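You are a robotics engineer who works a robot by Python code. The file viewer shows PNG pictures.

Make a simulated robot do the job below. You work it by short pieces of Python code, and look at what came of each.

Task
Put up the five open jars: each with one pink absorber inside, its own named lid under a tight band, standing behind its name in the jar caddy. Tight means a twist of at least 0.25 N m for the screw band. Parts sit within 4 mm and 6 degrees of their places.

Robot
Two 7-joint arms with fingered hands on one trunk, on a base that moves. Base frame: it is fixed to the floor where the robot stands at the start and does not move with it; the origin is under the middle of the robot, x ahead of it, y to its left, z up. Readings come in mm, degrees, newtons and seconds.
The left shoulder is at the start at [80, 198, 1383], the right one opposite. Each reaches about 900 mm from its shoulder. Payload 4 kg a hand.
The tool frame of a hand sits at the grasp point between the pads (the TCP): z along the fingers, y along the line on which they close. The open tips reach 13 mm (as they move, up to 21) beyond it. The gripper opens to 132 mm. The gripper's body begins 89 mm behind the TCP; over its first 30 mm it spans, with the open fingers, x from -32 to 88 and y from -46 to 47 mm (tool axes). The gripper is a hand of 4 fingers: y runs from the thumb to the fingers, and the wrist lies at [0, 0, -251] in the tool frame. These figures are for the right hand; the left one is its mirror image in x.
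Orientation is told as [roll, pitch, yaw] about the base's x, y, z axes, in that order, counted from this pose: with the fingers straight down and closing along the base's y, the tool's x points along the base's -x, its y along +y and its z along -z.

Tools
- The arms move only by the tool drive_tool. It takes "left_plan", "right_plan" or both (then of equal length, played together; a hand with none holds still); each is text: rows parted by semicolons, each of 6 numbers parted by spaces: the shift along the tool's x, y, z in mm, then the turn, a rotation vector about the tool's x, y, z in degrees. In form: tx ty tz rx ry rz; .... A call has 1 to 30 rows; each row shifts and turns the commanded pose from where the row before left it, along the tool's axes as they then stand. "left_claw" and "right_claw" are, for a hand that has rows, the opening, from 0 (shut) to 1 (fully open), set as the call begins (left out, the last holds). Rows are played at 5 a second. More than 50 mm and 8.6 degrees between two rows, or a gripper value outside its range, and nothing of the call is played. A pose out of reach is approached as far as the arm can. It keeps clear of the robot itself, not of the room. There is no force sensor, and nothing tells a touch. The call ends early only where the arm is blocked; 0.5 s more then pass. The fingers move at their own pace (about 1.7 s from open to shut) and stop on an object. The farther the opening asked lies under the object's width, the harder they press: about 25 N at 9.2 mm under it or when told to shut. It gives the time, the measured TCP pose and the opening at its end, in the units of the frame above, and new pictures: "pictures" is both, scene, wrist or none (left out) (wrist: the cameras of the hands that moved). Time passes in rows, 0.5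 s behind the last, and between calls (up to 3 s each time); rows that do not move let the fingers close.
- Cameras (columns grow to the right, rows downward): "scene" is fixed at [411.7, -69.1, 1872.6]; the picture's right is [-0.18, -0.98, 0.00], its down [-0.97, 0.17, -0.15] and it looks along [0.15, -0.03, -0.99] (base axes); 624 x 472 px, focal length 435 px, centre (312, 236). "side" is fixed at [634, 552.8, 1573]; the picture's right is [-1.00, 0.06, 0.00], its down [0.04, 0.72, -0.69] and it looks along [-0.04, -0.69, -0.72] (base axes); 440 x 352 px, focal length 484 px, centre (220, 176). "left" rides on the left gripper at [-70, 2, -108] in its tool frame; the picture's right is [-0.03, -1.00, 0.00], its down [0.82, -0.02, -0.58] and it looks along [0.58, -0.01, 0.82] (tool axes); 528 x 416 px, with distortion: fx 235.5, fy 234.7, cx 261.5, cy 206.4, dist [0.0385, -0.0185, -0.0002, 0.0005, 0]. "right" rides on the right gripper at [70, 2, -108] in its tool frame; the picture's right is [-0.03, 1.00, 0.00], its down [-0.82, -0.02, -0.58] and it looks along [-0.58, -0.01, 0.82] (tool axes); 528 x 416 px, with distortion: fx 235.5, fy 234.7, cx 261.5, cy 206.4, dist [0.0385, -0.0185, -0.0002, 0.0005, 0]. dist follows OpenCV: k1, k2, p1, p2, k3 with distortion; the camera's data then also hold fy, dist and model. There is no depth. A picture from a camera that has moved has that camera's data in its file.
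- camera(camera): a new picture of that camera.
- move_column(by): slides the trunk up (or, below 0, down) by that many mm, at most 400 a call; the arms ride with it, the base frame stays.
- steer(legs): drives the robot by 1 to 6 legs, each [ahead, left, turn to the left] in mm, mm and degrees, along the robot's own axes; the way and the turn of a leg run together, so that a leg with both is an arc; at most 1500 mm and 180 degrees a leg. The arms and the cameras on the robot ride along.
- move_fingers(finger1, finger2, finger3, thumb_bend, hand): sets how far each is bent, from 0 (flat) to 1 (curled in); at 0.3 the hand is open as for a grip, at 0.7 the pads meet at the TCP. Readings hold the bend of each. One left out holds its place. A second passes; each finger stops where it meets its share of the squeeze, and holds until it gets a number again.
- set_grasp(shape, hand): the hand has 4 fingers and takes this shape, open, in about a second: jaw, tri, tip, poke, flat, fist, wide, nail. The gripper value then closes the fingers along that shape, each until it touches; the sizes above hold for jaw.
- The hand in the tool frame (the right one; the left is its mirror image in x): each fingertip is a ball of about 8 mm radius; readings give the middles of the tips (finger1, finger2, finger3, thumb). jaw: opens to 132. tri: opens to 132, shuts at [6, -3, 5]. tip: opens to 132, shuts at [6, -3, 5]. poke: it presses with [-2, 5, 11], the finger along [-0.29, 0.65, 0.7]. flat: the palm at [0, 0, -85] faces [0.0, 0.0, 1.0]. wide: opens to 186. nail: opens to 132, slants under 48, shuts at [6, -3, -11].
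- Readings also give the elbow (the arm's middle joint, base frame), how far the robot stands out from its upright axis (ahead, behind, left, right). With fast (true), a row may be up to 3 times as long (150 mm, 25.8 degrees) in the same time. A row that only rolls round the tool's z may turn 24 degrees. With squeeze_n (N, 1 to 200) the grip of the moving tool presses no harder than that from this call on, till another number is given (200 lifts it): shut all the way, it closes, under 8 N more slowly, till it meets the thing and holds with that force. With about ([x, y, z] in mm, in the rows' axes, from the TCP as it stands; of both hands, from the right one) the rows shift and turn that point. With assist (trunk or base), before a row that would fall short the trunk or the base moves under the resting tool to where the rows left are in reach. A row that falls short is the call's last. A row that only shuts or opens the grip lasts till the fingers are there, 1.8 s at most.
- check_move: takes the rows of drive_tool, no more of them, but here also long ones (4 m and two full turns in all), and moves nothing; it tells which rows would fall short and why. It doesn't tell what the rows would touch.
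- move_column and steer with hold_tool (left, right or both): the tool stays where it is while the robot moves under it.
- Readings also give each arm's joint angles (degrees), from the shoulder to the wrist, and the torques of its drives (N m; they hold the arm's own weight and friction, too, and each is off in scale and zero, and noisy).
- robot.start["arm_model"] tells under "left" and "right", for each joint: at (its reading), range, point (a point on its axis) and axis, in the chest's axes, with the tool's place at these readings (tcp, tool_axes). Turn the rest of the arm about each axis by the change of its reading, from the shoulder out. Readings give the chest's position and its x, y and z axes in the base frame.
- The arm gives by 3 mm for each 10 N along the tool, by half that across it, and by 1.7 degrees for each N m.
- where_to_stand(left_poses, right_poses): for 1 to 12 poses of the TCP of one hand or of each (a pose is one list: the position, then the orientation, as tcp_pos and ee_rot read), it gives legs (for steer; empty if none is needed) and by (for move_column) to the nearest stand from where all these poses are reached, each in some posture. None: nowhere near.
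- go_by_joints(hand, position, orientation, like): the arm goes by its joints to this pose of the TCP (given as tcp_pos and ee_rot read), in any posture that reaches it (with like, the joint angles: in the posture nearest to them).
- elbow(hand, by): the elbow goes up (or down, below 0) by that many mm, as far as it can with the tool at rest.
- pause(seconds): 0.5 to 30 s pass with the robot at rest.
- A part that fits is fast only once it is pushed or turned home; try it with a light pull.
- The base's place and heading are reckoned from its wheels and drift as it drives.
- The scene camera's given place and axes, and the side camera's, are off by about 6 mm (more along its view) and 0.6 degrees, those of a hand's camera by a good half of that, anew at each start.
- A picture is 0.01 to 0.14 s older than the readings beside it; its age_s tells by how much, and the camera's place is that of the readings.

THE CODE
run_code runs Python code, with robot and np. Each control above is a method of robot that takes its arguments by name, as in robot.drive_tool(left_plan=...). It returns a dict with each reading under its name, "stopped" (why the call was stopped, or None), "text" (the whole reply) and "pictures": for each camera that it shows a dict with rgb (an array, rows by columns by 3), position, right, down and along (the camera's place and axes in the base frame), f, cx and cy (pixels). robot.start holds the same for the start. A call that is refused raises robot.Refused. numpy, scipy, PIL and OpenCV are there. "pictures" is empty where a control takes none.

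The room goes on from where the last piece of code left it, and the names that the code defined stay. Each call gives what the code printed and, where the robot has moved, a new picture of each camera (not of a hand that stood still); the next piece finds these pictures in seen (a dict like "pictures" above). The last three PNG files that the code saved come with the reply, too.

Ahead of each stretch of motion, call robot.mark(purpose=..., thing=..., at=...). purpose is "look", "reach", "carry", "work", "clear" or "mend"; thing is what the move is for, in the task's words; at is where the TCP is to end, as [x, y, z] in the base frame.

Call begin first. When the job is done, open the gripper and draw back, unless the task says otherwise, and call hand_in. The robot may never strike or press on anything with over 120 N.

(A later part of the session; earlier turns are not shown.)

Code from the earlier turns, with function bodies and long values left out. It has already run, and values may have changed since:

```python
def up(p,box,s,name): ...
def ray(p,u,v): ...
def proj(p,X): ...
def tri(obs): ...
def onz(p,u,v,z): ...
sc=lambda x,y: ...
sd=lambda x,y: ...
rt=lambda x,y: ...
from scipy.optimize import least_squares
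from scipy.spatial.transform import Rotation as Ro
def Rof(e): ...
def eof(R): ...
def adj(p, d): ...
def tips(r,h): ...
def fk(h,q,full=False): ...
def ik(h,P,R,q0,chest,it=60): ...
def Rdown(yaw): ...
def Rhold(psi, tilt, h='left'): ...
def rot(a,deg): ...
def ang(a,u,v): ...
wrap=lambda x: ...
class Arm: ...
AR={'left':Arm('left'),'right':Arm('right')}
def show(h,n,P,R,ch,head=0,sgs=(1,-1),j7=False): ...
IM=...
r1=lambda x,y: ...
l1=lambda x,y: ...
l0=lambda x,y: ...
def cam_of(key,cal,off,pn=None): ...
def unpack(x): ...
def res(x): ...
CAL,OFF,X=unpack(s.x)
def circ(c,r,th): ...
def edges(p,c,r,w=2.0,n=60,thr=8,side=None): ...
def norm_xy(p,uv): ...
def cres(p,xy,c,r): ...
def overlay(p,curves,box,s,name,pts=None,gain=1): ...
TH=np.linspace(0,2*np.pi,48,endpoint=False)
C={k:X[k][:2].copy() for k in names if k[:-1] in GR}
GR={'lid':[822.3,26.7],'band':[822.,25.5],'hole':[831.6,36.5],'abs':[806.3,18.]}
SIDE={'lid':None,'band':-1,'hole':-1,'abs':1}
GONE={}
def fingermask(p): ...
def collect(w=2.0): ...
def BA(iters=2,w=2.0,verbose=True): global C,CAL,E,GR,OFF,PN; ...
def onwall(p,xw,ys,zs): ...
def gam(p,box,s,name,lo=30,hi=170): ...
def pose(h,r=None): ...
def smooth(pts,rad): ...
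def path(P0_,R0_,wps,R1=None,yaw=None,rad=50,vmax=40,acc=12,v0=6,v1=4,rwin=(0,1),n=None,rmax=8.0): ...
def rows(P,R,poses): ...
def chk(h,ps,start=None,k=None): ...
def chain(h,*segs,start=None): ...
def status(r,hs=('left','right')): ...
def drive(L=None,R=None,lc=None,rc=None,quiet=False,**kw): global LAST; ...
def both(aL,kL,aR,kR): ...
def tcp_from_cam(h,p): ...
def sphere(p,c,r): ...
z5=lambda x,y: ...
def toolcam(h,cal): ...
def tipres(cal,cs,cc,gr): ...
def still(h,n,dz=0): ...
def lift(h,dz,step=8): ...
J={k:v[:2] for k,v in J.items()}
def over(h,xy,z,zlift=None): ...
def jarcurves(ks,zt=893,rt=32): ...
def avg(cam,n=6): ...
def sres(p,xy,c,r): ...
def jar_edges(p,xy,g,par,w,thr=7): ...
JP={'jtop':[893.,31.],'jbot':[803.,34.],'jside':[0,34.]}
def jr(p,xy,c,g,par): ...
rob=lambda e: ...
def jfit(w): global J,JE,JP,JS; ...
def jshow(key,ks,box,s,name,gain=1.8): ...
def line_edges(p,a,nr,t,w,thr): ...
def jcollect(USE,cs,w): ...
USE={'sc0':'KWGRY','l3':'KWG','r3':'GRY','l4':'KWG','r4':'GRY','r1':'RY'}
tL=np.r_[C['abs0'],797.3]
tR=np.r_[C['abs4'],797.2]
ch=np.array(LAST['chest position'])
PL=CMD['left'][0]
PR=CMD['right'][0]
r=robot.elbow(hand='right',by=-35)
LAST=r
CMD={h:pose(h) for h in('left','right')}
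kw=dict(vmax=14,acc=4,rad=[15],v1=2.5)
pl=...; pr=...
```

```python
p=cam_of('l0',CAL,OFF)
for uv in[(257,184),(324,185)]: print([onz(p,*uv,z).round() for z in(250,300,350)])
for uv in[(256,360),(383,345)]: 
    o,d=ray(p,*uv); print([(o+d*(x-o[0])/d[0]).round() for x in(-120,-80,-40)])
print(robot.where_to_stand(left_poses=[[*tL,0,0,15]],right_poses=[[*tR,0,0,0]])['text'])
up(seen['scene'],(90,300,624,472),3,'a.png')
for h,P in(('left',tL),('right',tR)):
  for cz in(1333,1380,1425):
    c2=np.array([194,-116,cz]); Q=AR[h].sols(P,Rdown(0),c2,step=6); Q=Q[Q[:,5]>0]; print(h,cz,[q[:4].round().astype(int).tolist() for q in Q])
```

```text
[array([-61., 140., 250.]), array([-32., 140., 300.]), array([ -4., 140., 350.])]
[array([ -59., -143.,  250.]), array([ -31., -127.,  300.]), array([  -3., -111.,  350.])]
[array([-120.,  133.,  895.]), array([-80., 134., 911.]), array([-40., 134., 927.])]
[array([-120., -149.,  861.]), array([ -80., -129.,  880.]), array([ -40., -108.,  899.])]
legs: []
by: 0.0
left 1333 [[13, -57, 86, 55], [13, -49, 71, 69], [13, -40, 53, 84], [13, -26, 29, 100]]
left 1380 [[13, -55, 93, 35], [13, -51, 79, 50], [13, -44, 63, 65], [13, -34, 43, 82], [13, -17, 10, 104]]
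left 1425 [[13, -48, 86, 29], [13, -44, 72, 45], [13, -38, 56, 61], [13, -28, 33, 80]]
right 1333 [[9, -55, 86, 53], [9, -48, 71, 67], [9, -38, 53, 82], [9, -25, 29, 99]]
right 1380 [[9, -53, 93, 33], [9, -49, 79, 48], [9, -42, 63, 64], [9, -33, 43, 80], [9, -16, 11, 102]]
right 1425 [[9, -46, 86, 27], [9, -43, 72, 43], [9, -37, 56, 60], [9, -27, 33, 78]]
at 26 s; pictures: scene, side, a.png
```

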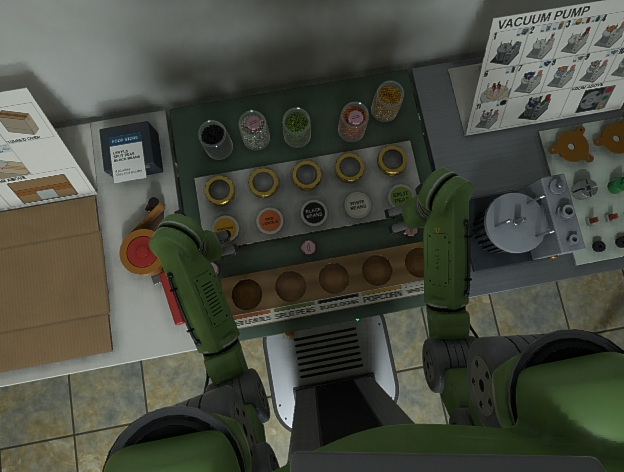

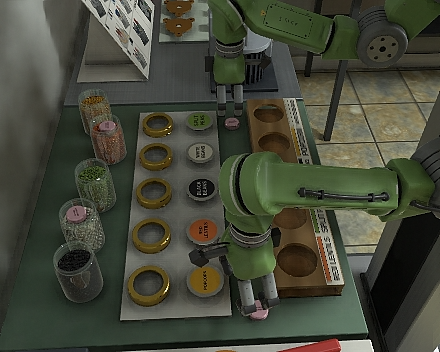

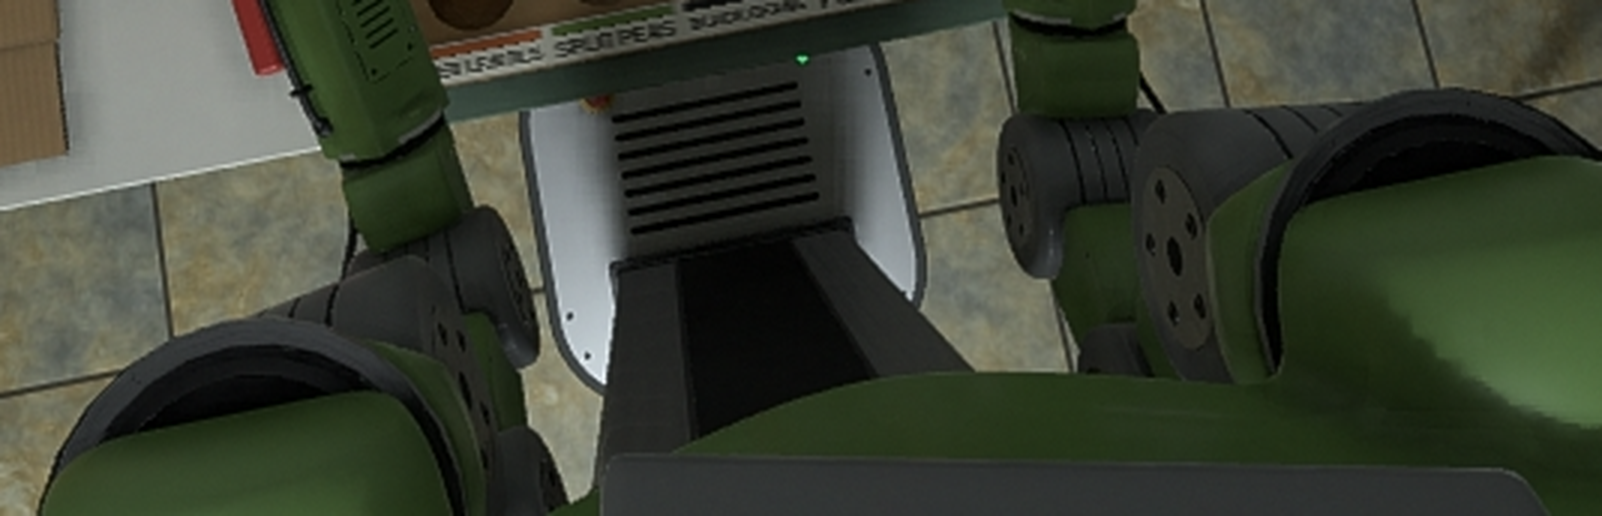

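```python
def pick_sol(h,P,R,j2,ch=None,sg=1):
    Q=AR[h].sols(P,R,np.array(ch if ch is not None else LAST['chest position']),step=1); Q=Q[np.sign(Q[:,5])==sg]
    return Q[np.abs(Q[:,1]-j2).argmin()]
def jpath(h,q1,n=8,q0=None):
    q0=np.array(LAST[h+'_joint angles'] if q0 is None else q0); ch=np.array(LAST['chest position'])
    return [(fk(h,q0+(q1-q0)*t)[0]+ch,fk(h,q0+(q1-q0)*t)[1]) for t in np.linspace(0,1,n)]
def sync(r,hs=('left','right')):
    global LAST
    LAST=r
    for h in hs: CMD[h]=pose(h,r)
for h,P,yw,j2 in(('left',tL,15,-21),('right',tR,0,-25)):
    hv=np.r_[P[:2],848]; q=pick_sol(h,hv,Rdown(yw),j2); print(q.round(),[p.round().tolist() for p,_ in jpath(h,q,6)])
    r=robot.go_by_joints(hand=h,position=hv.tolist(),orientation=[0,0,yw],like=q.tolist()); LAST=r
    CMD[h]=(hv,Rdown(yw)); status(r,[h])
```

```text
[  13.  -21.   22.  112.  118.  151. -150.] [[566.0, 130.0, 863.0], [560.0, 133.0, 858.0], [555.0, 136.0, 854.0], [550.0, 139.0, 850.0], [545.0, 141.0, 849.0], [540.0, 143.0, 848.0]]
t 28.2 stopped None chest [193.6, -115.3, 1331.4]
  left [540.0, 143.5, 848.2] [0.2, 0.1, 14.9] err [0.2, 0.9, 0.2] [0.17, 0.15, -0.1] w 43.6 
    q [13.1, -39.9, 54.8, 91.2, 129.7, 134.7, -138.3] tq [-0.41, 4.3, 7.62, 6.62, 0.11, -0.27, -0.24] 
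    tips [[-18.7, 30.5, -9.6], [18.4, 30.1, -11.2], [17.8, -31.8, -10.3], [-18.5, -30.8, -11.0]]
[  9. -24.  30. 107. 120. 148.  20.] [[562.0, -351.0, 862.0], [560.0, -353.0, 857.0], [557.0, -355.0, 854.0], [554.0, -356.0, 851.0], [552.0, -357.0, 849.0], [550.0, -358.0, 848.0]]
t 29.5 stopped None chest [195.0, -116.2, 1328.7]
  right [550.0, -356.9, 850.1] [0.3, 0.1, 0.4] err [-0.5, 1.0, 2.1] [0.3, 0.1, 0.4] w 44.0 
    q [8.8, -41.2, 60.2, 86.6, 130.6, 133.8, 31.2] tq [5.59, -1.54, 7.63, 8.18, -0.09, 0.04, 0.07] 
    tips [[18.9, 31.0, -10.9], [-18.5, 29.7, -11.3], [-18.2, -30.1, -10.0], [18.9, -30.0, -10.7]]
at 30 s; pictures: scene, right, left, side
```

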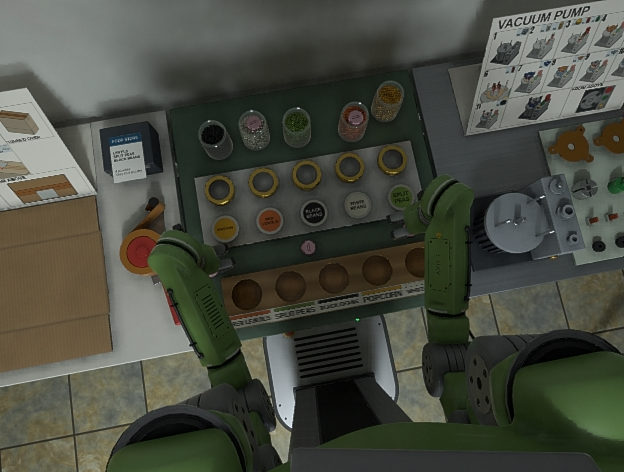

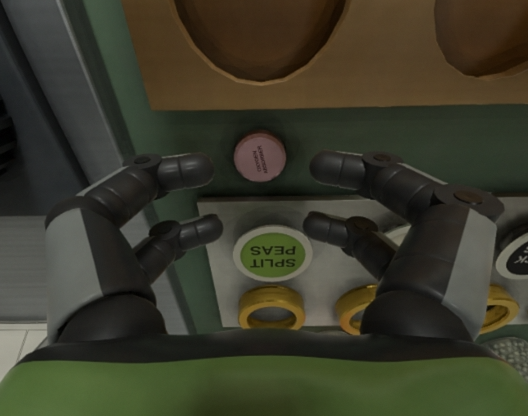

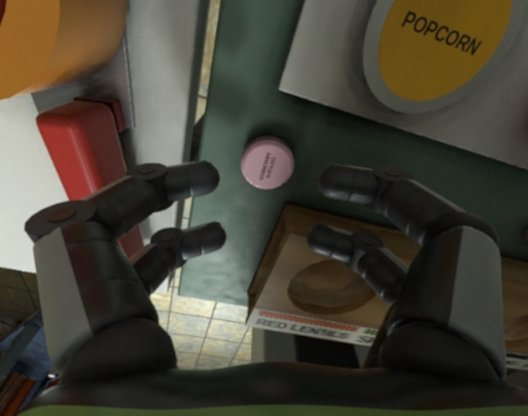

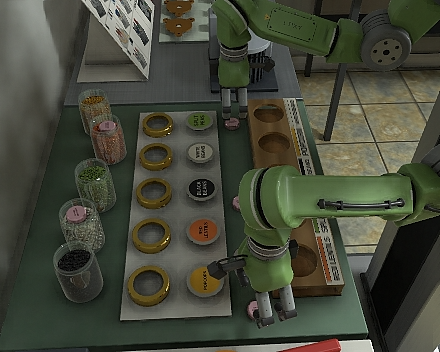

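```python
tR=np.r_[C['abs2'],797.2]
PR=CMD['right'][0]
robot.mark(purpose="mend",thing="pink absorbers",at=tR.tolist())
pr=path(*CMD['right'],[PR+[8,60,10],np.r_[tR[:2],862],tR],R1=Rdown(0),vmax=34,acc=7,v0=10,rad=[30,30],v1=2.5)
pl=path(*CMD['left'],[tL],R1=Rdown(15),vmax=8,acc=3,v0=3,v1=2,n=len(pr))
r=drive(pl,pr)
```

```text
NOTE ["left joints allow a turn about the tool's z of: [40.0, -310.0]", "right joints allow a turn about the tool's z of: [90.0, -260.0]"]
t 33.2 stopped None chest [193.1, -115.7, 1335.4]
  left [540.1, 143.3, 797.3] [0.2, 0.0, 14.9] err [0.3, 0.7, 0.0] [0.19, 0.05, -0.1] w 43.9 
    q [13.0, -35.9, 45.9, 88.5, 137.7, 122.0, -130.1] tq [-0.25, 3.67, 6.45, 6.39, 0.16, -0.13, -0.17] 
    tips [[-18.1, 30.2, -11.0], [18.4, 30.1, -11.2], [17.8, -31.8, -10.3], [-18.5, -30.8, -11.0]]
  right [549.3, -102.8, 797.7] [0.1, 0.3, 0.3] err [-0.1, -1.9, 0.5] [0.1, 0.3, 0.3] w 44.0 
    q [-37.5, -18.5, 40.1, 78.1, 136.9, 124.1, 83.8] tq [0.38, 4.31, 8.21, 7.64, -0.09, -0.06, 0.05] 
    tips [[18.9, 31.0, -10.9], [-18.5, 29.7, -11.3], [-18.2, -30.1, -10.0], [18.9, -30.0, -10.7]]
at 33 s; pictures: scene, right, left, side
```

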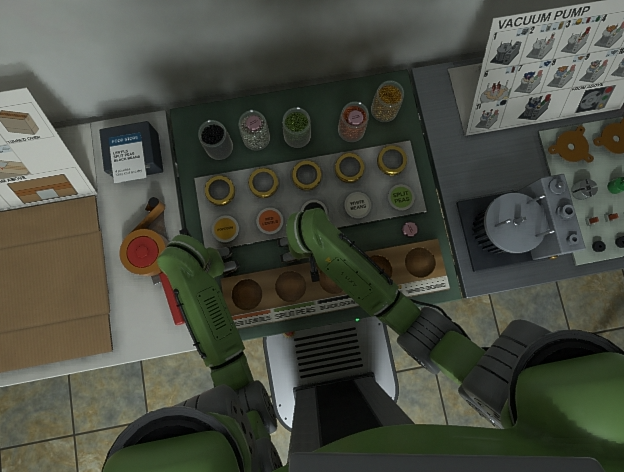

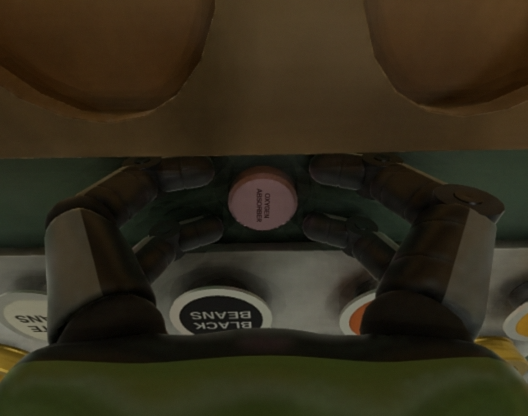

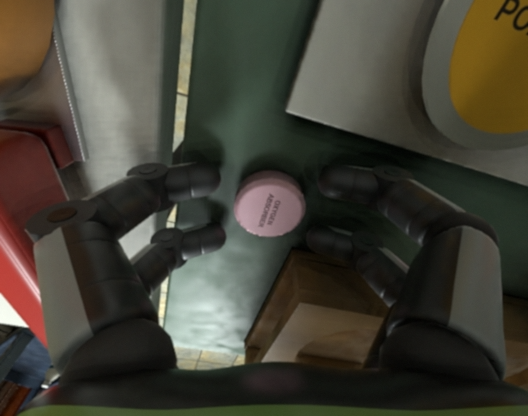

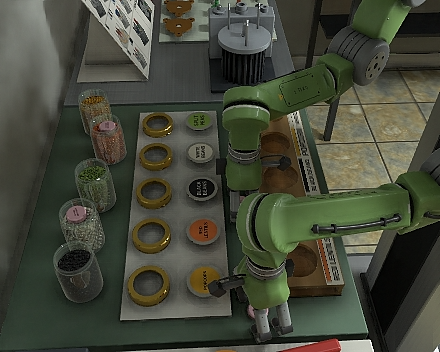

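```python
r=drive(still('left',4),still('right',4),lc=0,rc=0,squeeze_n=6,quiet=True); print(r['left_grip_width'],r['right_grip_width'])
PL=CMD['left'][0]; PR=CMD['right'][0]
tL=np.r_[J['K'],898]; tR=np.r_[J['Y'],898]
aL=[PL+[3,0,48],np.r_[J['K']+[-95,10],932],np.r_[J['K'],932],tL]
aR=[PR+[0,0,60],np.r_[J['Y']+[-120,70],932],np.r_[J['Y'],932],tR]
kw=dict(vmax=36,acc=5,rad=[22,40,22],v0=6,v1=3)
pl,pr=both(aL,dict(R1=Rdown(0),rwin=(.15,.8),**kw),aR,dict(R1=Rdown(0),**kw)); a=chk('left',pl); b=chk('right',pr)
if 'every row' in a and 'every row' in b and min(r['left_grip_width'],r['right_grip_width'])>12:
    robot.mark(purpose="carry",thing="pink absorbers",at=tL.tolist())
    r=drive(pl,pr)
```

```text
NOTE ["left joints allow a turn about the tool's z of: [40.0, -310.0]", "right joints allow a turn about the tool's z of: [90.0, -260.0]"]
15.9 15.5
left 20 1 every row is in reach
right 20 1 every row is in reach
NOTE ["left joints allow a turn about the tool's z of: [50.0, -300.0]", "right joints allow a turn about the tool's z of: [120.0, -220.0]"]
t 40.4 stopped None chest [196.9, -116.3, 1341.9]
  left [846.5, 75.7, 897.8] [-0.2, 0.1, 0.3] err [-2.1, -0.2, -0.2] [-0.2, 0.1, 0.3] w 14.9 
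    q [-0.2, 35.6, 25.2, 35.2, 140.5, 117.9, -129.1] tq [-0.55, 19.11, 10.59, 7.11, 0.09, -0.31, -0.17] 
    tips [[-18.4, 14.9, -11.2], [18.5, 12.3, -11.5], [17.8, -13.3, -11.4], [-17.9, -17.9, -11.9]]
  right [873.5, -364.9, 897.9] [0.0, 0.0, 0.1] err [-0.2, -3.0, -0.1] [0.0, 0.0, 0.1] w 15.0 
    q [4.7, 49.9, 12.3, 27.9, 144.8, 109.4, 49.8] tq [-0.09, 14.3, 10.6, 7.62, -0.05, -0.09, 0.09] 
    tips [[18.2, 13.5, -11.4], [-17.9, 12.3, -11.3], [-18.0, -14.9, -10.8], [18.6, -17.1, -11.1]]
at 40 s; pictures: scene, right, left, side
```

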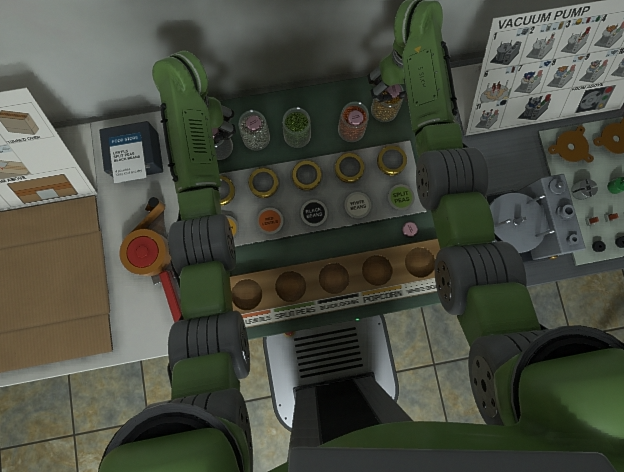

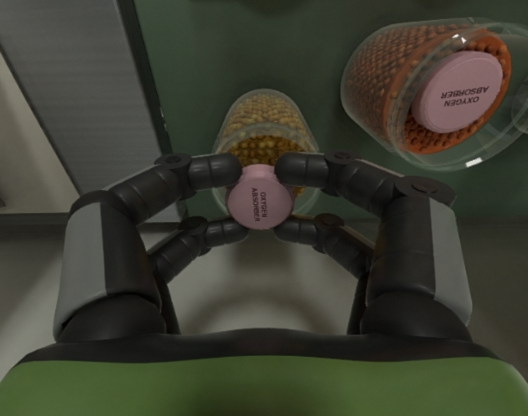

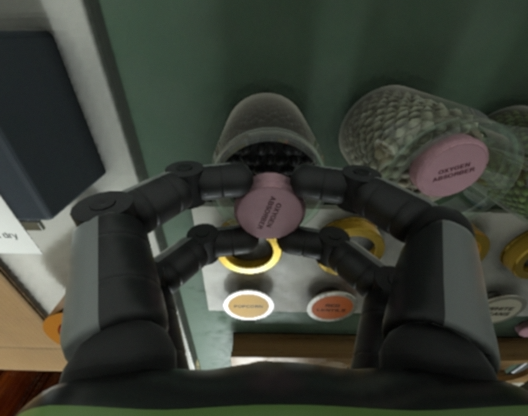

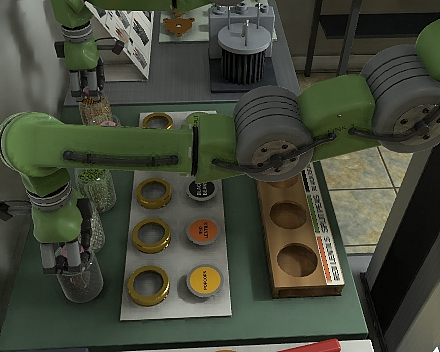

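```python
robot.mark(purpose="clear",thing="pink absorbers",at=tL.tolist())
r=drive(still('left',2),still('right',2),lc=45,rc=45)
```

```text
NOTE ["left joints allow a turn about the tool's z of: [50.0, -300.0]", "right joints allow a turn about the tool's z of: [120.0, -220.0]"]
t 41.9 stopped None chest [197.0, -116.4, 1341.9]
  left [846.7, 75.6, 897.8] [-0.2, 0.1, 0.3] err [-1.9, -0.3, -0.2] [-0.2, 0.1, 0.3] w 44.3 
    q [-0.2, 35.7, 25.2, 35.2, 140.5, 117.9, -129.1] tq [-0.52, 18.79, 11.11, 7.02, 0.1, -0.28, -0.24] 
    tips [[-18.2, 31.4, -11.1], [18.0, 30.1, -11.1], [18.0, -31.0, -10.7], [-18.5, -30.3, -10.4]]
  right [873.4, -364.9, 897.5] [0.0, 0.1, 0.0] err [-0.3, -3.0, -0.5] [0.0, 0.1, 0.0] w 46.9 
    q [4.7, 50.0, 12.2, 27.8, 144.8, 109.3, 49.9] tq [0.07, 13.85, 10.55, 7.94, -0.06, 0.0, 0.05] 
    tips [[17.3, 30.4, -10.8], [-17.9, 30.5, -10.7], [-18.2, -30.3, -11.3], [19.6, -31.1, -11.0]]
at 42 s; pictures: scene, right, left, side
```

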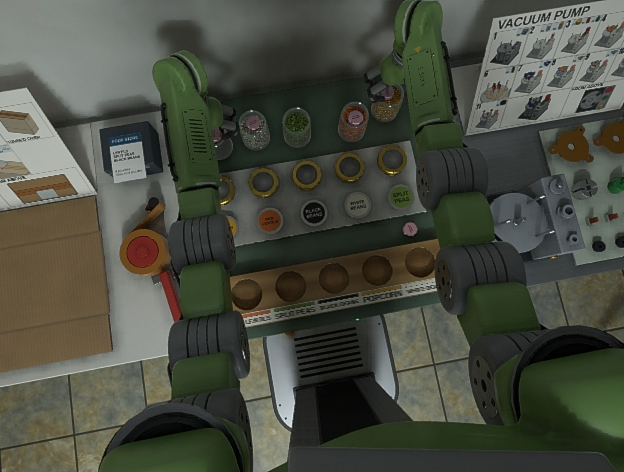

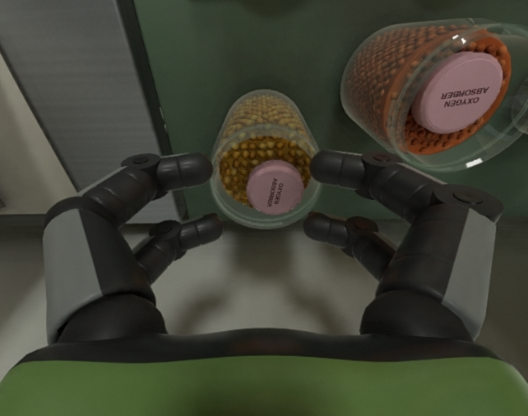

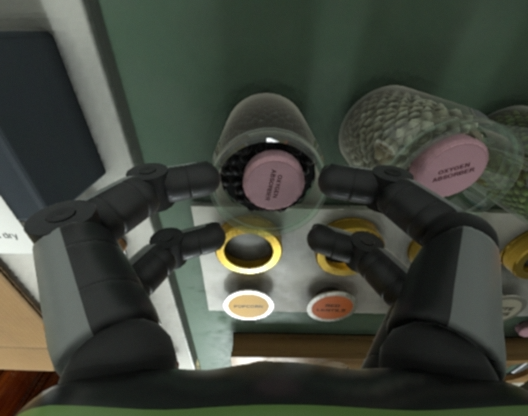

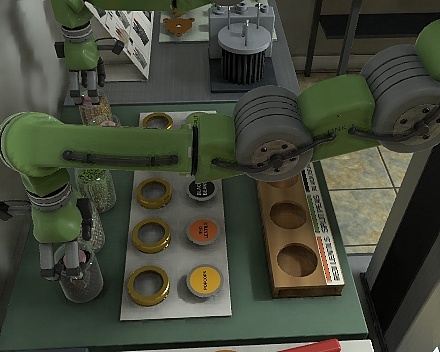

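```python
IM['l6']=('left',dict(seen['left']),0); IM['r6']=('right',dict(seen['right']),0)
USE['l6']='KW'; USE['r6']='RY'
for w in(5,3): jfit(w)
jshow('r6','YR',(190,0,528,240),4,'a.png',2.4)
BA_keys=[k for k in IM]
p=cam_of('l5',CAL,OFF)
cur=[circ([*C['lid0'],GR['lid'][0]],rr,TH) for rr in(26.7,32.5)]+[circ([*C['lid1'],GR['lid'][0]],rr,TH) for rr in(26.7,32.5)]
overlay(p,cur,(280,15,528,185),5,'b.png',gain=1.3)
p=cam_of('r5',CAL,OFF)
cur=[circ([*C['lid4'],GR['lid'][0]],rr,TH) for rr in(26.7,32.5)]+[circ([*C['band4'],z],rr,TH) for z,rr in((825.2,26.6),(825.2,35),(805,37))]
overlay(p,cur,(205,160,325,305),8,'c.png',gain=2)
```

```text
{'G': [844.6, -126.2], 'K': [848.5, 76.0], 'R': [835.2, -266.8], 'W': [856.2, -21.4], 'Y': [873.7, -362.1]} {'jtop': [894.9, 31.3], 'jbot': [803.1, 35.2], 'jside': [0.0, 35.2]} {'sc0': [0.4, -1.2, 0.0], 'l3': [-0.6, 0.3, -0.3], 'r3': [-0.3, 0.6, 0.5], 'l4': [0.5, 1.9, -0.0], 'r4': [-1.0, -0.5, -0.4], 'r1': [0.4, -1.0, 0.2], 'l6': [-0.6, -0.2, 0.0], 'r6': [1.2, 0.1, -0.0]}
{'G': [844.6, -126.2], 'K': [848.5, 76.0], 'R': [835.2, -266.8], 'W': [856.2, -21.3], 'Y': [873.7, -362.1]} {'jtop': [894.9, 31.2], 'jbot': [803.1, 35.2], 'jside': [0.0, 35.2]} {'sc0': [0.4, -1.2, -0.0], 'l3': [-0.6, 0.3, -0.2], 'r3': [-0.3, 0.6, 0.5], 'l4': [0.5, 1.9, 0.1], 'r4': [-1.0, -0.5, -0.4], 'r1': [0.4, -1.0, 0.1], 'l6': [-0.6, -0.2, 0.0], 'r6': [1.2, 0.1, -0.1]}
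at 42 s; pictures: a.png, b.png, c.png
```

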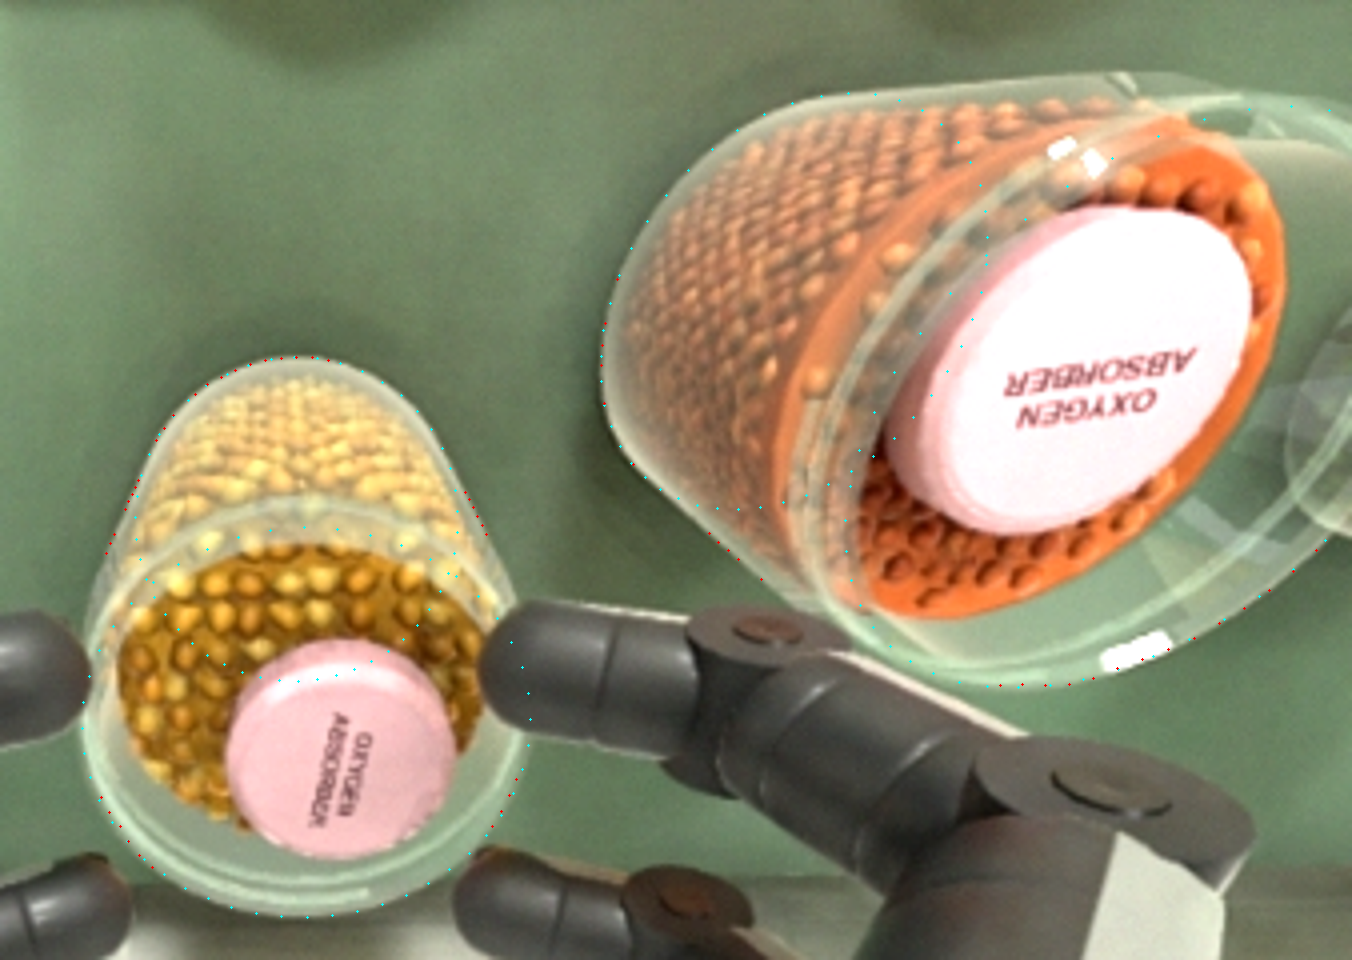

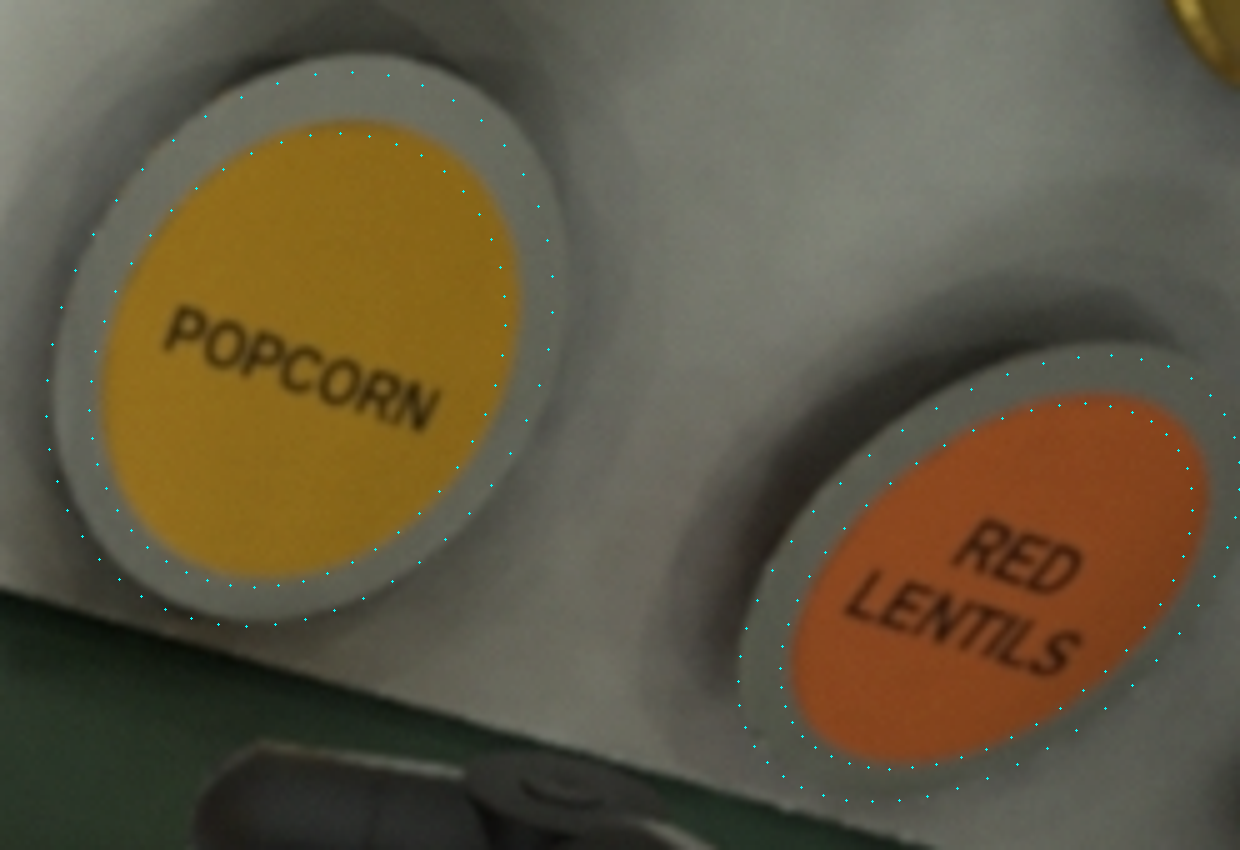

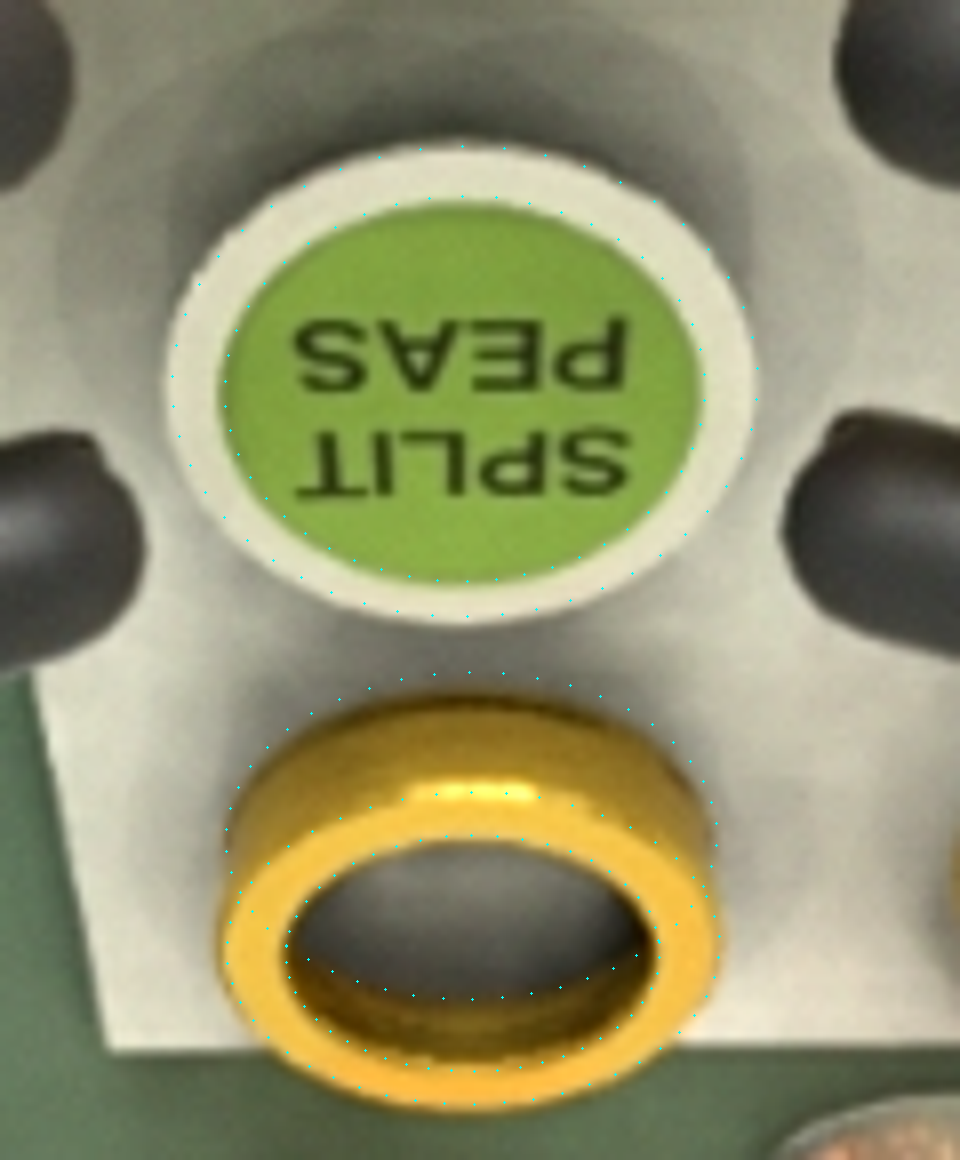

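```python
PL=CMD['left'][0]; PR=CMD['right'][0]
hL=np.r_[C['lid2']+[0,40],885]; hR=np.r_[C['abs4']+[0,42],858]
aL=[PL+[-5,-3,30],np.r_[745,0,928],hL]
aR=[PR+[-5,0,30],np.r_[740,-335,928],np.r_[590,-318,885],hR]
kw=dict(vmax=36,acc=7,v1=4,R1=Rdown(0))
pl,pr=both(aL,dict(rad=[15,50],**kw),aR,dict(rad=[15,50,30],**kw)); a=chk('left',pl); b=chk('right',pr)
robot.mark(purpose="reach",thing="pink absorber",at=[*C['abs4'].tolist(),797])
r=drive(pl,pr)
r=robot.steer(legs=[[0,-42,0]]); sync(r); status(r); print(r['robot x, y, heading'])
```

```text
left 14 1 every row is in reach
right 14 1 every row is in reach
NOTE ["left joints allow a turn about the tool's z of: [60.0, -310.0]", "right joints allow a turn about the tool's z of: [140.0, -220.0]"]
t 45.7 stopped None chest [194.5, -116.2, 1345.1]
  left [628.9, -89.7, 884.7] [-0.1, 0.1, 0.3] err [-0.9, -0.8, -0.3] [-0.1, 0.1, 0.3] w 44.3 
    q [-25.4, -13.1, 50.4, 72.0, 125.8, 140.5, -118.6] tq [-0.16, 10.41, 9.45, 6.77, 0.11, -0.23, -0.28] 
    tips [[-18.2, 31.4, -11.1], [18.0, 30.1, -11.1], [18.0, -31.0, -10.7], [-18.8, -30.5, -10.8]]
  right [549.8, -317.4, 859.2] [0.0, 0.1, 0.0] err [-0.7, -1.5, 1.2] [0.0, 0.1, 0.0] w 43.8 
    q [0.2, -39.4, 54.9, 89.9, 130.6, 133.6, 40.2] tq [-0.1, 2.31, 8.11, 8.16, -0.03, -0.01, 0.05] 
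    tips [[17.3, 30.4, -10.8], [-17.9, 30.5, -10.7], [-18.2, -30.3, -11.3], [18.6, -31.8, -11.1]]
t 47.2 stopped None chest [194.7, -163.0, 1344.5]
  left [628.3, -132.9, 884.3] [0.0, 0.0, 0.2] err [0.0, 0.0, 0.0] [0.0, 0.0, 0.0] w 44.3 
    q [-25.4, -13.1, 50.4, 72.0, 125.8, 140.5, -118.6] tq [-0.03, 9.69, 9.83, 6.71, -0.04, -0.22, -0.25] 
    tips [[-18.2, 31.4, -11.1], [18.0, 30.1, -11.1], [18.0, -31.0, -10.7], [-18.8, -30.5, -10.8]]
  right [549.6, -361.0, 858.2] [0.1, 0.1, 0.0] err [0.0, 0.0, 0.0] [0.0, 0.0, 0.0] w 43.8 
    q [0.3, -39.5, 55.0, 90.0, 130.6, 133.6, 40.1] tq [0.04, 2.29, 8.0, 8.22, 0.05, 0.02, 0.0] 
    tips [[17.3, 30.4, -10.8], [-17.9, 30.5, -10.7], [-18.2, -30.3, -11.3], [18.6, -31.8, -11.1]]
[197.2, -157.8, -0.2]
at 47 s; pictures: scene, right, left, side
```

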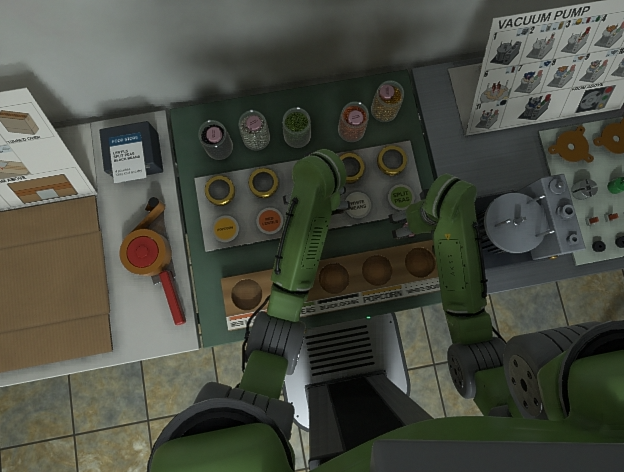

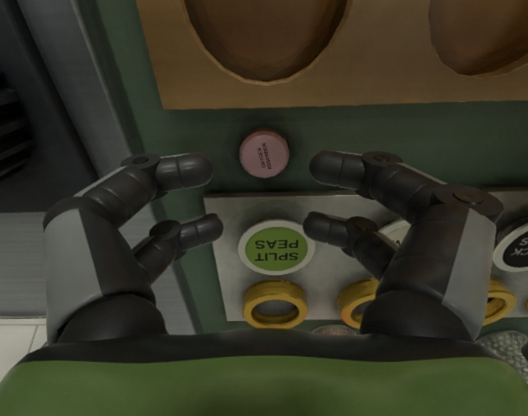

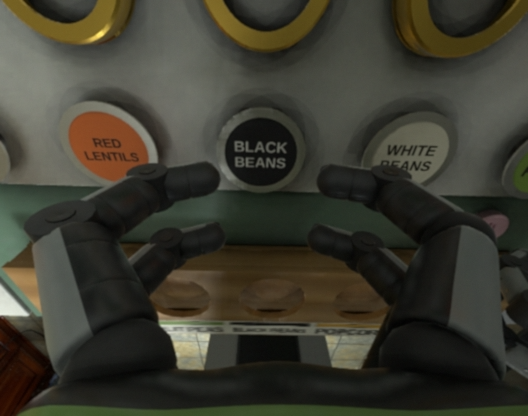

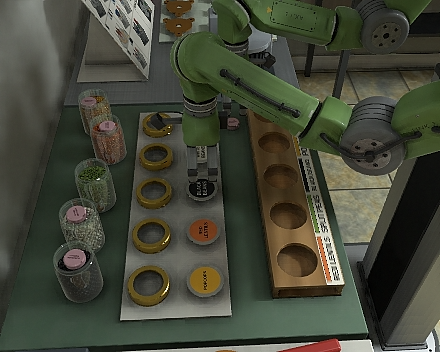

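```python
PRESENT=set(C)-{'abs0','abs1','abs2','abs3'}
JPRES=set('KWGRY')
def localize(h,p0=None,use=None,jars=None,sp=3.,sr=.15,ws=(7,4,2.5,2),quiet=False,maxd=330,jg=('jbot','jside','jtop')):
    p0=p0 or seen[h]; use=PRESENT if use is None else use; jars=JPRES if jars is None else jars
    base=adj(p0,CAL[h]); P0_,R0_=tcp_from_cam(h,p0); d=np.zeros(6)
    def cam(d):
        Rr=Ro.from_rotvec(np.radians(d[3:])).as_matrix(); q=dict(base); q['position']=P0_+d[:3]+Rr@(base['position']-P0_)
        for a in('right','down','along'): q[a]=Rr@base[a]
        return q
    for w in ws:
        p=cam(d); Es=[]
        for k in use:
            g=k[:-1]; c=np.r_[C[k],GR[g][0]]
            if np.linalg.norm(c-p['position'])>maxd: continue
            e=edges(p,c,GR[g][1],w,60,9 if g!='hole' else 5,SIDE[g]); e=e[e[:,1]<325]
            if len(e)>=8: Es.append((k,g,norm_xy(p,e),e))
        for k in jars:
            c=np.r_[J[k],850]
            if np.linalg.norm(c-p['position'])>maxd or (c-p['position'])@p['along']<60: continue
            for g in jg:
                e=jar_edges(p,J[k],g,JP[g],w,4); e=e[e[:,1]<325]
                if len(e)>=3: Es.append((k,g,norm_xy(p,e),e))
        def raw(d):
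            p=cam(d); return [jr(p,xy,J[k],g,JP[g]) if g[0]=='j' else cres(p,xy,np.r_[C[k],GR[g][0]],GR[g][1]) for k,g,xy,_ in Es]
        sc=max(.4,w/5)
        s=least_squares(lambda d:np.concatenate([rob(e/sc)*(.6 if E_[1]=='lid' else .4) for e,E_ in zip(raw(d),Es)]+[d[:3]/sp,d[3:]/sr]),d); d=s.x
    sd=np.sqrt(np.diag(np.linalg.inv(s.jac.T@s.jac)))
    if not quiet:
        print(h,'true tcp',(P0_+d[:3]).round(1),'rot',eof(Ro.from_rotvec(np.radians(d[3:])).as_matrix()@R0_).round(2),'true-read',d.round(2),'true-cmd',(P0_+d[:3]-CMD[h][0]).round(1),'sd',sd[:3].round(2))
        print('   ',[(k,g if g[0]=='j' else '',len(e),int((abs(e)<.7).sum())) for (k,g,_,_),e in zip(Es,raw(d))])
    return P0_+d[:3],cam(d),(np.concatenate([e[3] for e in Es]) if Es else None)
def allcurves():
    return [circ([*C[k],GR[k[:-1]][0]],GR[k[:-1]][1],TH) for k in PRESENT]+[c for k in JPRES for c in(circ([*J[k],JP['jtop'][0]],JP['jtop'][1],TH),circ([*J[k],JP['jbot'][0]],JP['jbot'][1],TH))]
TR={}
for h,nm in(('left','a.png'),('right','b.png')):
    TR[h],p,e=localize(h); overlay(p,allcurves(),(0,0,528,340),2,nm,e,1.6)
```

```text
left true tcp [ 628.9 -132.3  884.8] rot [ 0.1  -0.15  0.17] true-read [-0.96  1.04  0.13  0.14 -0.02  0.13] true-cmd [0.6 0.6 0.5] sd [0.11 0.12 0.1 ]
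    [('hole3', '', 15, 10), ('hole2', '', 22, 17), ('lid2', '', 60, 60), ('abs4', '', 19, 13), ('lid1', '', 50, 48), ('band3', '', 11, 11), ('lid4', '', 14, 13), ('hole1', '', 16, 12), ('band2', '', 10, 8), ('lid3', '', 46, 34), ('band1', '', 8, 5)]
right true tcp [ 549.9 -360.2  857.6] rot [ 0.24  0.11 -0.12] true-read [-0.85 -0.65  0.11 -0.07  0.01 -0.02] true-cmd [ 0.3  0.8 -0.6] sd [0.18 0.15 0.22]
    [('hole3', '', 11, 9), ('lid2', '', 22, 22), ('abs4', '', 35, 16), ('band3', '', 17, 17), ('lid4', '', 60, 60), ('band4', '', 28, 28), ('lid3', '', 8, 7)]
at 47 s; pictures: a.png, b.png
```

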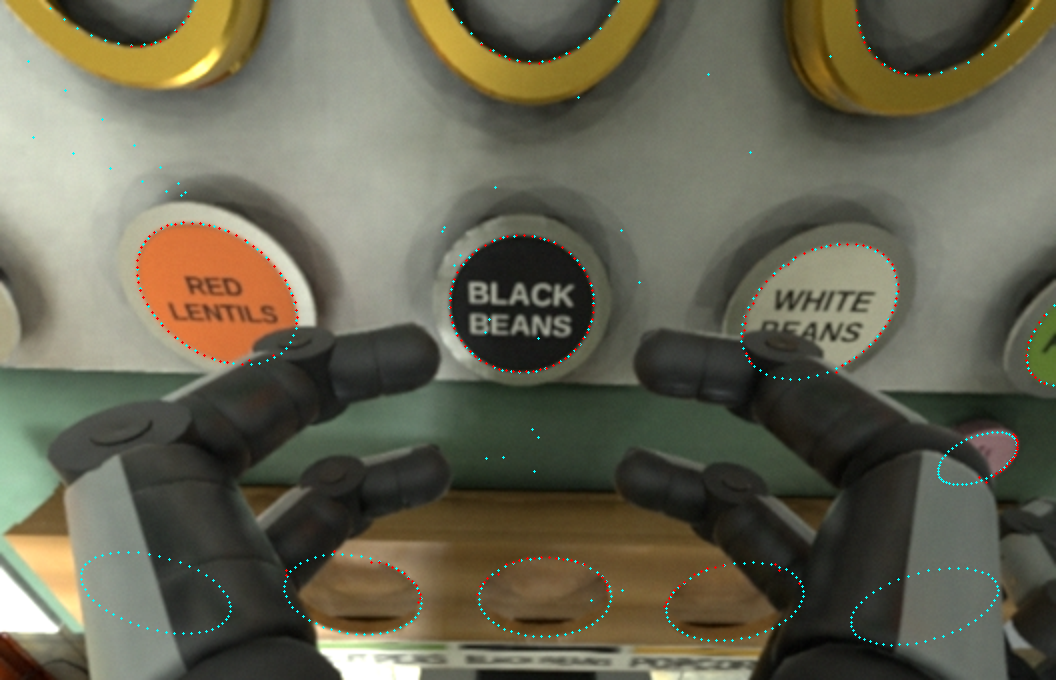

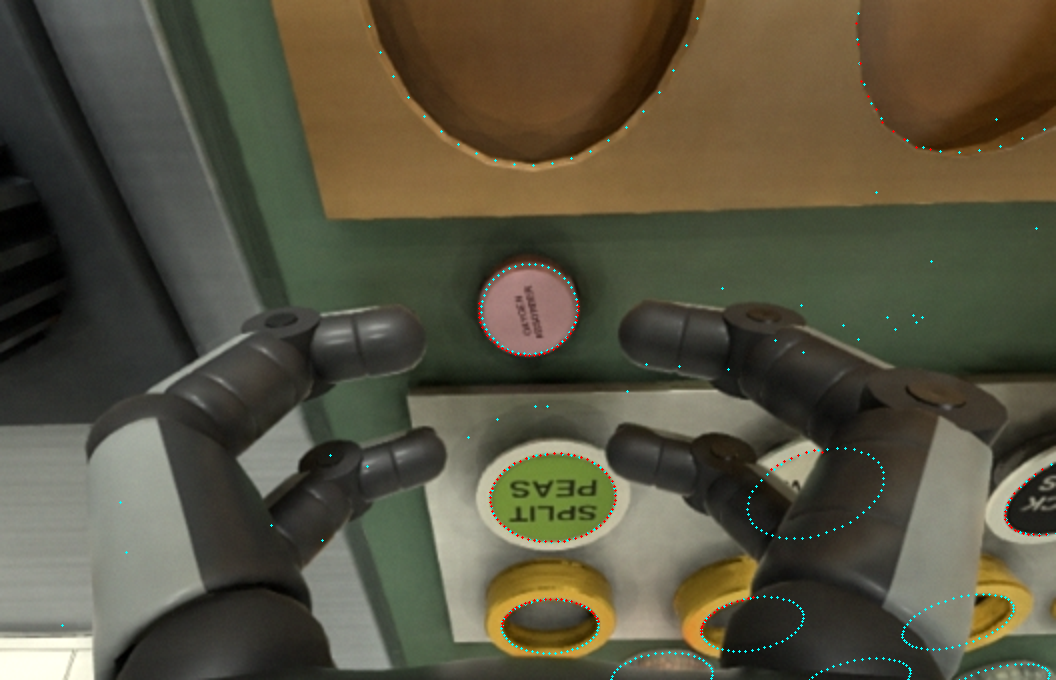

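```python
robot.mark(purpose="reach",thing="BLACK BEANS lid and last pink absorber",at=[*C['lid2'].tolist(),838])
r=robot.set_grasp(shape='jaw',hand='left'); LAST=r
tL=np.r_[C['lid2'],838.5]-(TR['left']-CMD['left'][0]); tR=np.r_[C['abs4'],797.2]-(TR['right']-CMD['right'][0])*[1,1,0]
kw=dict(vmax=14,acc=4,rad=[15],v1=2.5,R1=Rdown(0),rwin=(0,.5))
pl,pr=both([tL+[0,0,20],tL],kw,[tR+[0,0,25],tR],kw)
r=drive(pl,pr,lc=74)
```

```text
NOTE ["left joints allow a turn about the tool's z of: [60.0, -290.0]", "right joints allow a turn about the tool's z of: [120.0, -230.0]"]
t 50.5 stopped None chest [193.5, -159.6, 1344.9]
  left [632.4, -127.5, 836.7] [-0.1, 0.0, 0.2] err [3.1, 2.0, -1.3] [-0.1, -0.0, 0.2] w 74.2 
    q [-24.8, -10.1, 41.4, 72.0, 133.5, 129.5, -111.5] tq [0.09, 10.16, 9.14, 7.05, 0.06, -0.24, -0.19] 
    tips [[-17.9, 45.2, 4.7], [18.3, 44.7, 5.1], [17.7, -45.2, 5.8], [-18.8, -45.4, 5.1]]
  right [551.2, -356.8, 797.8] [0.0, 0.0, 0.0] err [1.0, 1.9, 0.6] [0.0, 0.0, 0.0] w 44.0 
    q [-0.1, -34.0, 43.7, 87.6, 139.1, 120.0, 49.0] tq [0.05, 1.65, 6.67, 7.09, -0.09, 0.12, 0.04] 
    tips [[17.3, 30.4, -10.8], [-17.9, 30.5, -10.7], [-18.2, -30.3, -11.3], [18.6, -31.8, -11.1]]
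at 51 s; pictures: scene, right, left, side
```

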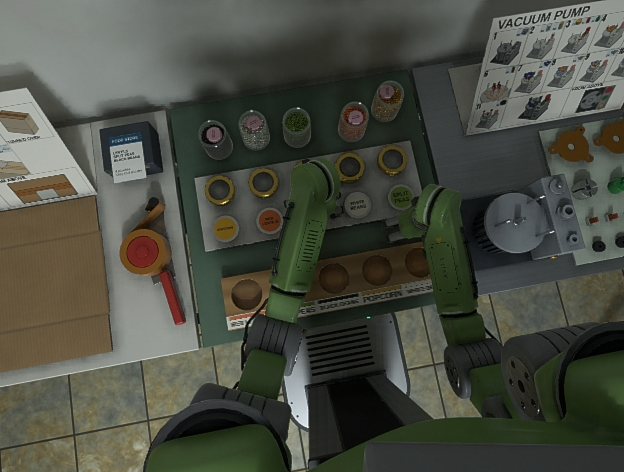

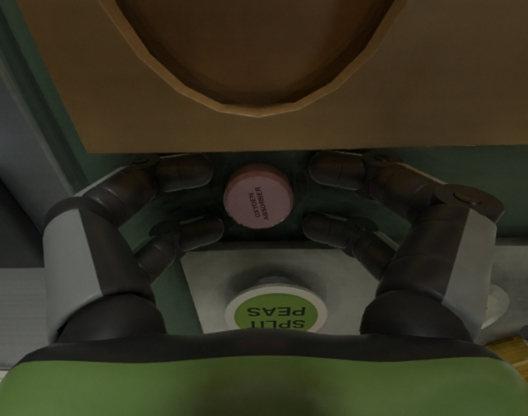

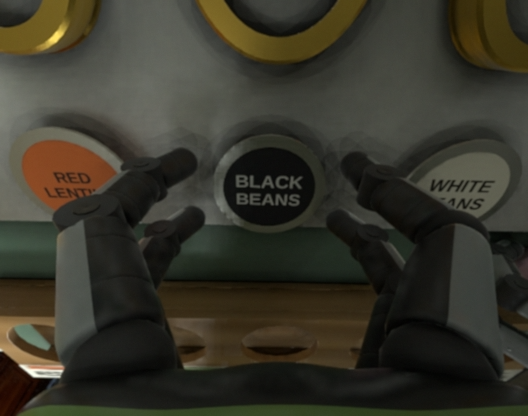

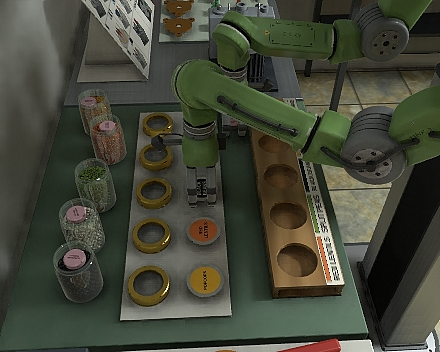

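```python
def in_tool(h,p0,r,guess,side=None,ws=(8,4,2.5,2),thr=9,fitr=False,show=None,box=(170,90,370,290),gain=1.6,n=72,free_tilt=False):
    """centre (tool frame) of a level circle of radius r; uses a frame with z up: (x,-y,-z) of the tool"""
    Fm=np.diag([1.,-1,-1]); tc=toolcam(h,CAL); q=dict(tc); q['rgb']=p0['rgb']
    for a in('position','right','down','along'): q[a]=Fm@tc[a]
    x=np.r_[Fm@np.array(guess,float),0,0]
    def cam(x):
        Rr=Ro.from_rotvec(np.radians([x[3],x[4],0])).as_matrix().T; p=dict(q); p['position']=x[:3]+Rr@(q['position']-x[:3])
        for a in('right','down','along'): p[a]=Rr@q[a]
        return p
    for w in ws:
        e=edges(cam(x),x[:3],r,w,n,thr,side); e=e[e[:,1]<335]; xy=norm_xy(q,e)
        s=least_squares(lambda y:np.r_[rob(cres(cam(y),xy,y[:3],r)/max(.4,w/5)),y[3:]/(3 if free_tilt else .01),(y[2]+guess[2])/5],x); x=s.x
    rr=cres(cam(x),xy,x[:3],r); c=Fm@x[:3]
    print(h,'in tool',c.round(2),'tilt',x[3:].round(1),'pts',len(e),int((abs(rr)<.7).sum()))
    if show: overlay(cam(x),[circ(x[:3],r,TH)],box,5,show,e,gain)
    return c
TR['left'],p,e=localize('left')
c=in_tool('left',seen['left'],26.7,[2,-1,11],show='a.png')
```

```text
left true tcp [ 631.4 -127.2  837.5] rot [ 0.04 -0.04  0.1 ] true-read [ 0.03  0.07 -0.64  0.21 -0.04 -0.07] true-cmd [ 2.2  2.3 -0.6] sd [0.06 0.08 0.07]
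    [('lid2', '', 60, 60), ('lid1', '', 37, 36), ('band2', '', 8, 0), ('lid3', '', 37, 36)]
left in tool [ 1.69 -1.65 11.43] tilt [-0.  0.] pts 72 72
at 51 s; pictures: a.png
```

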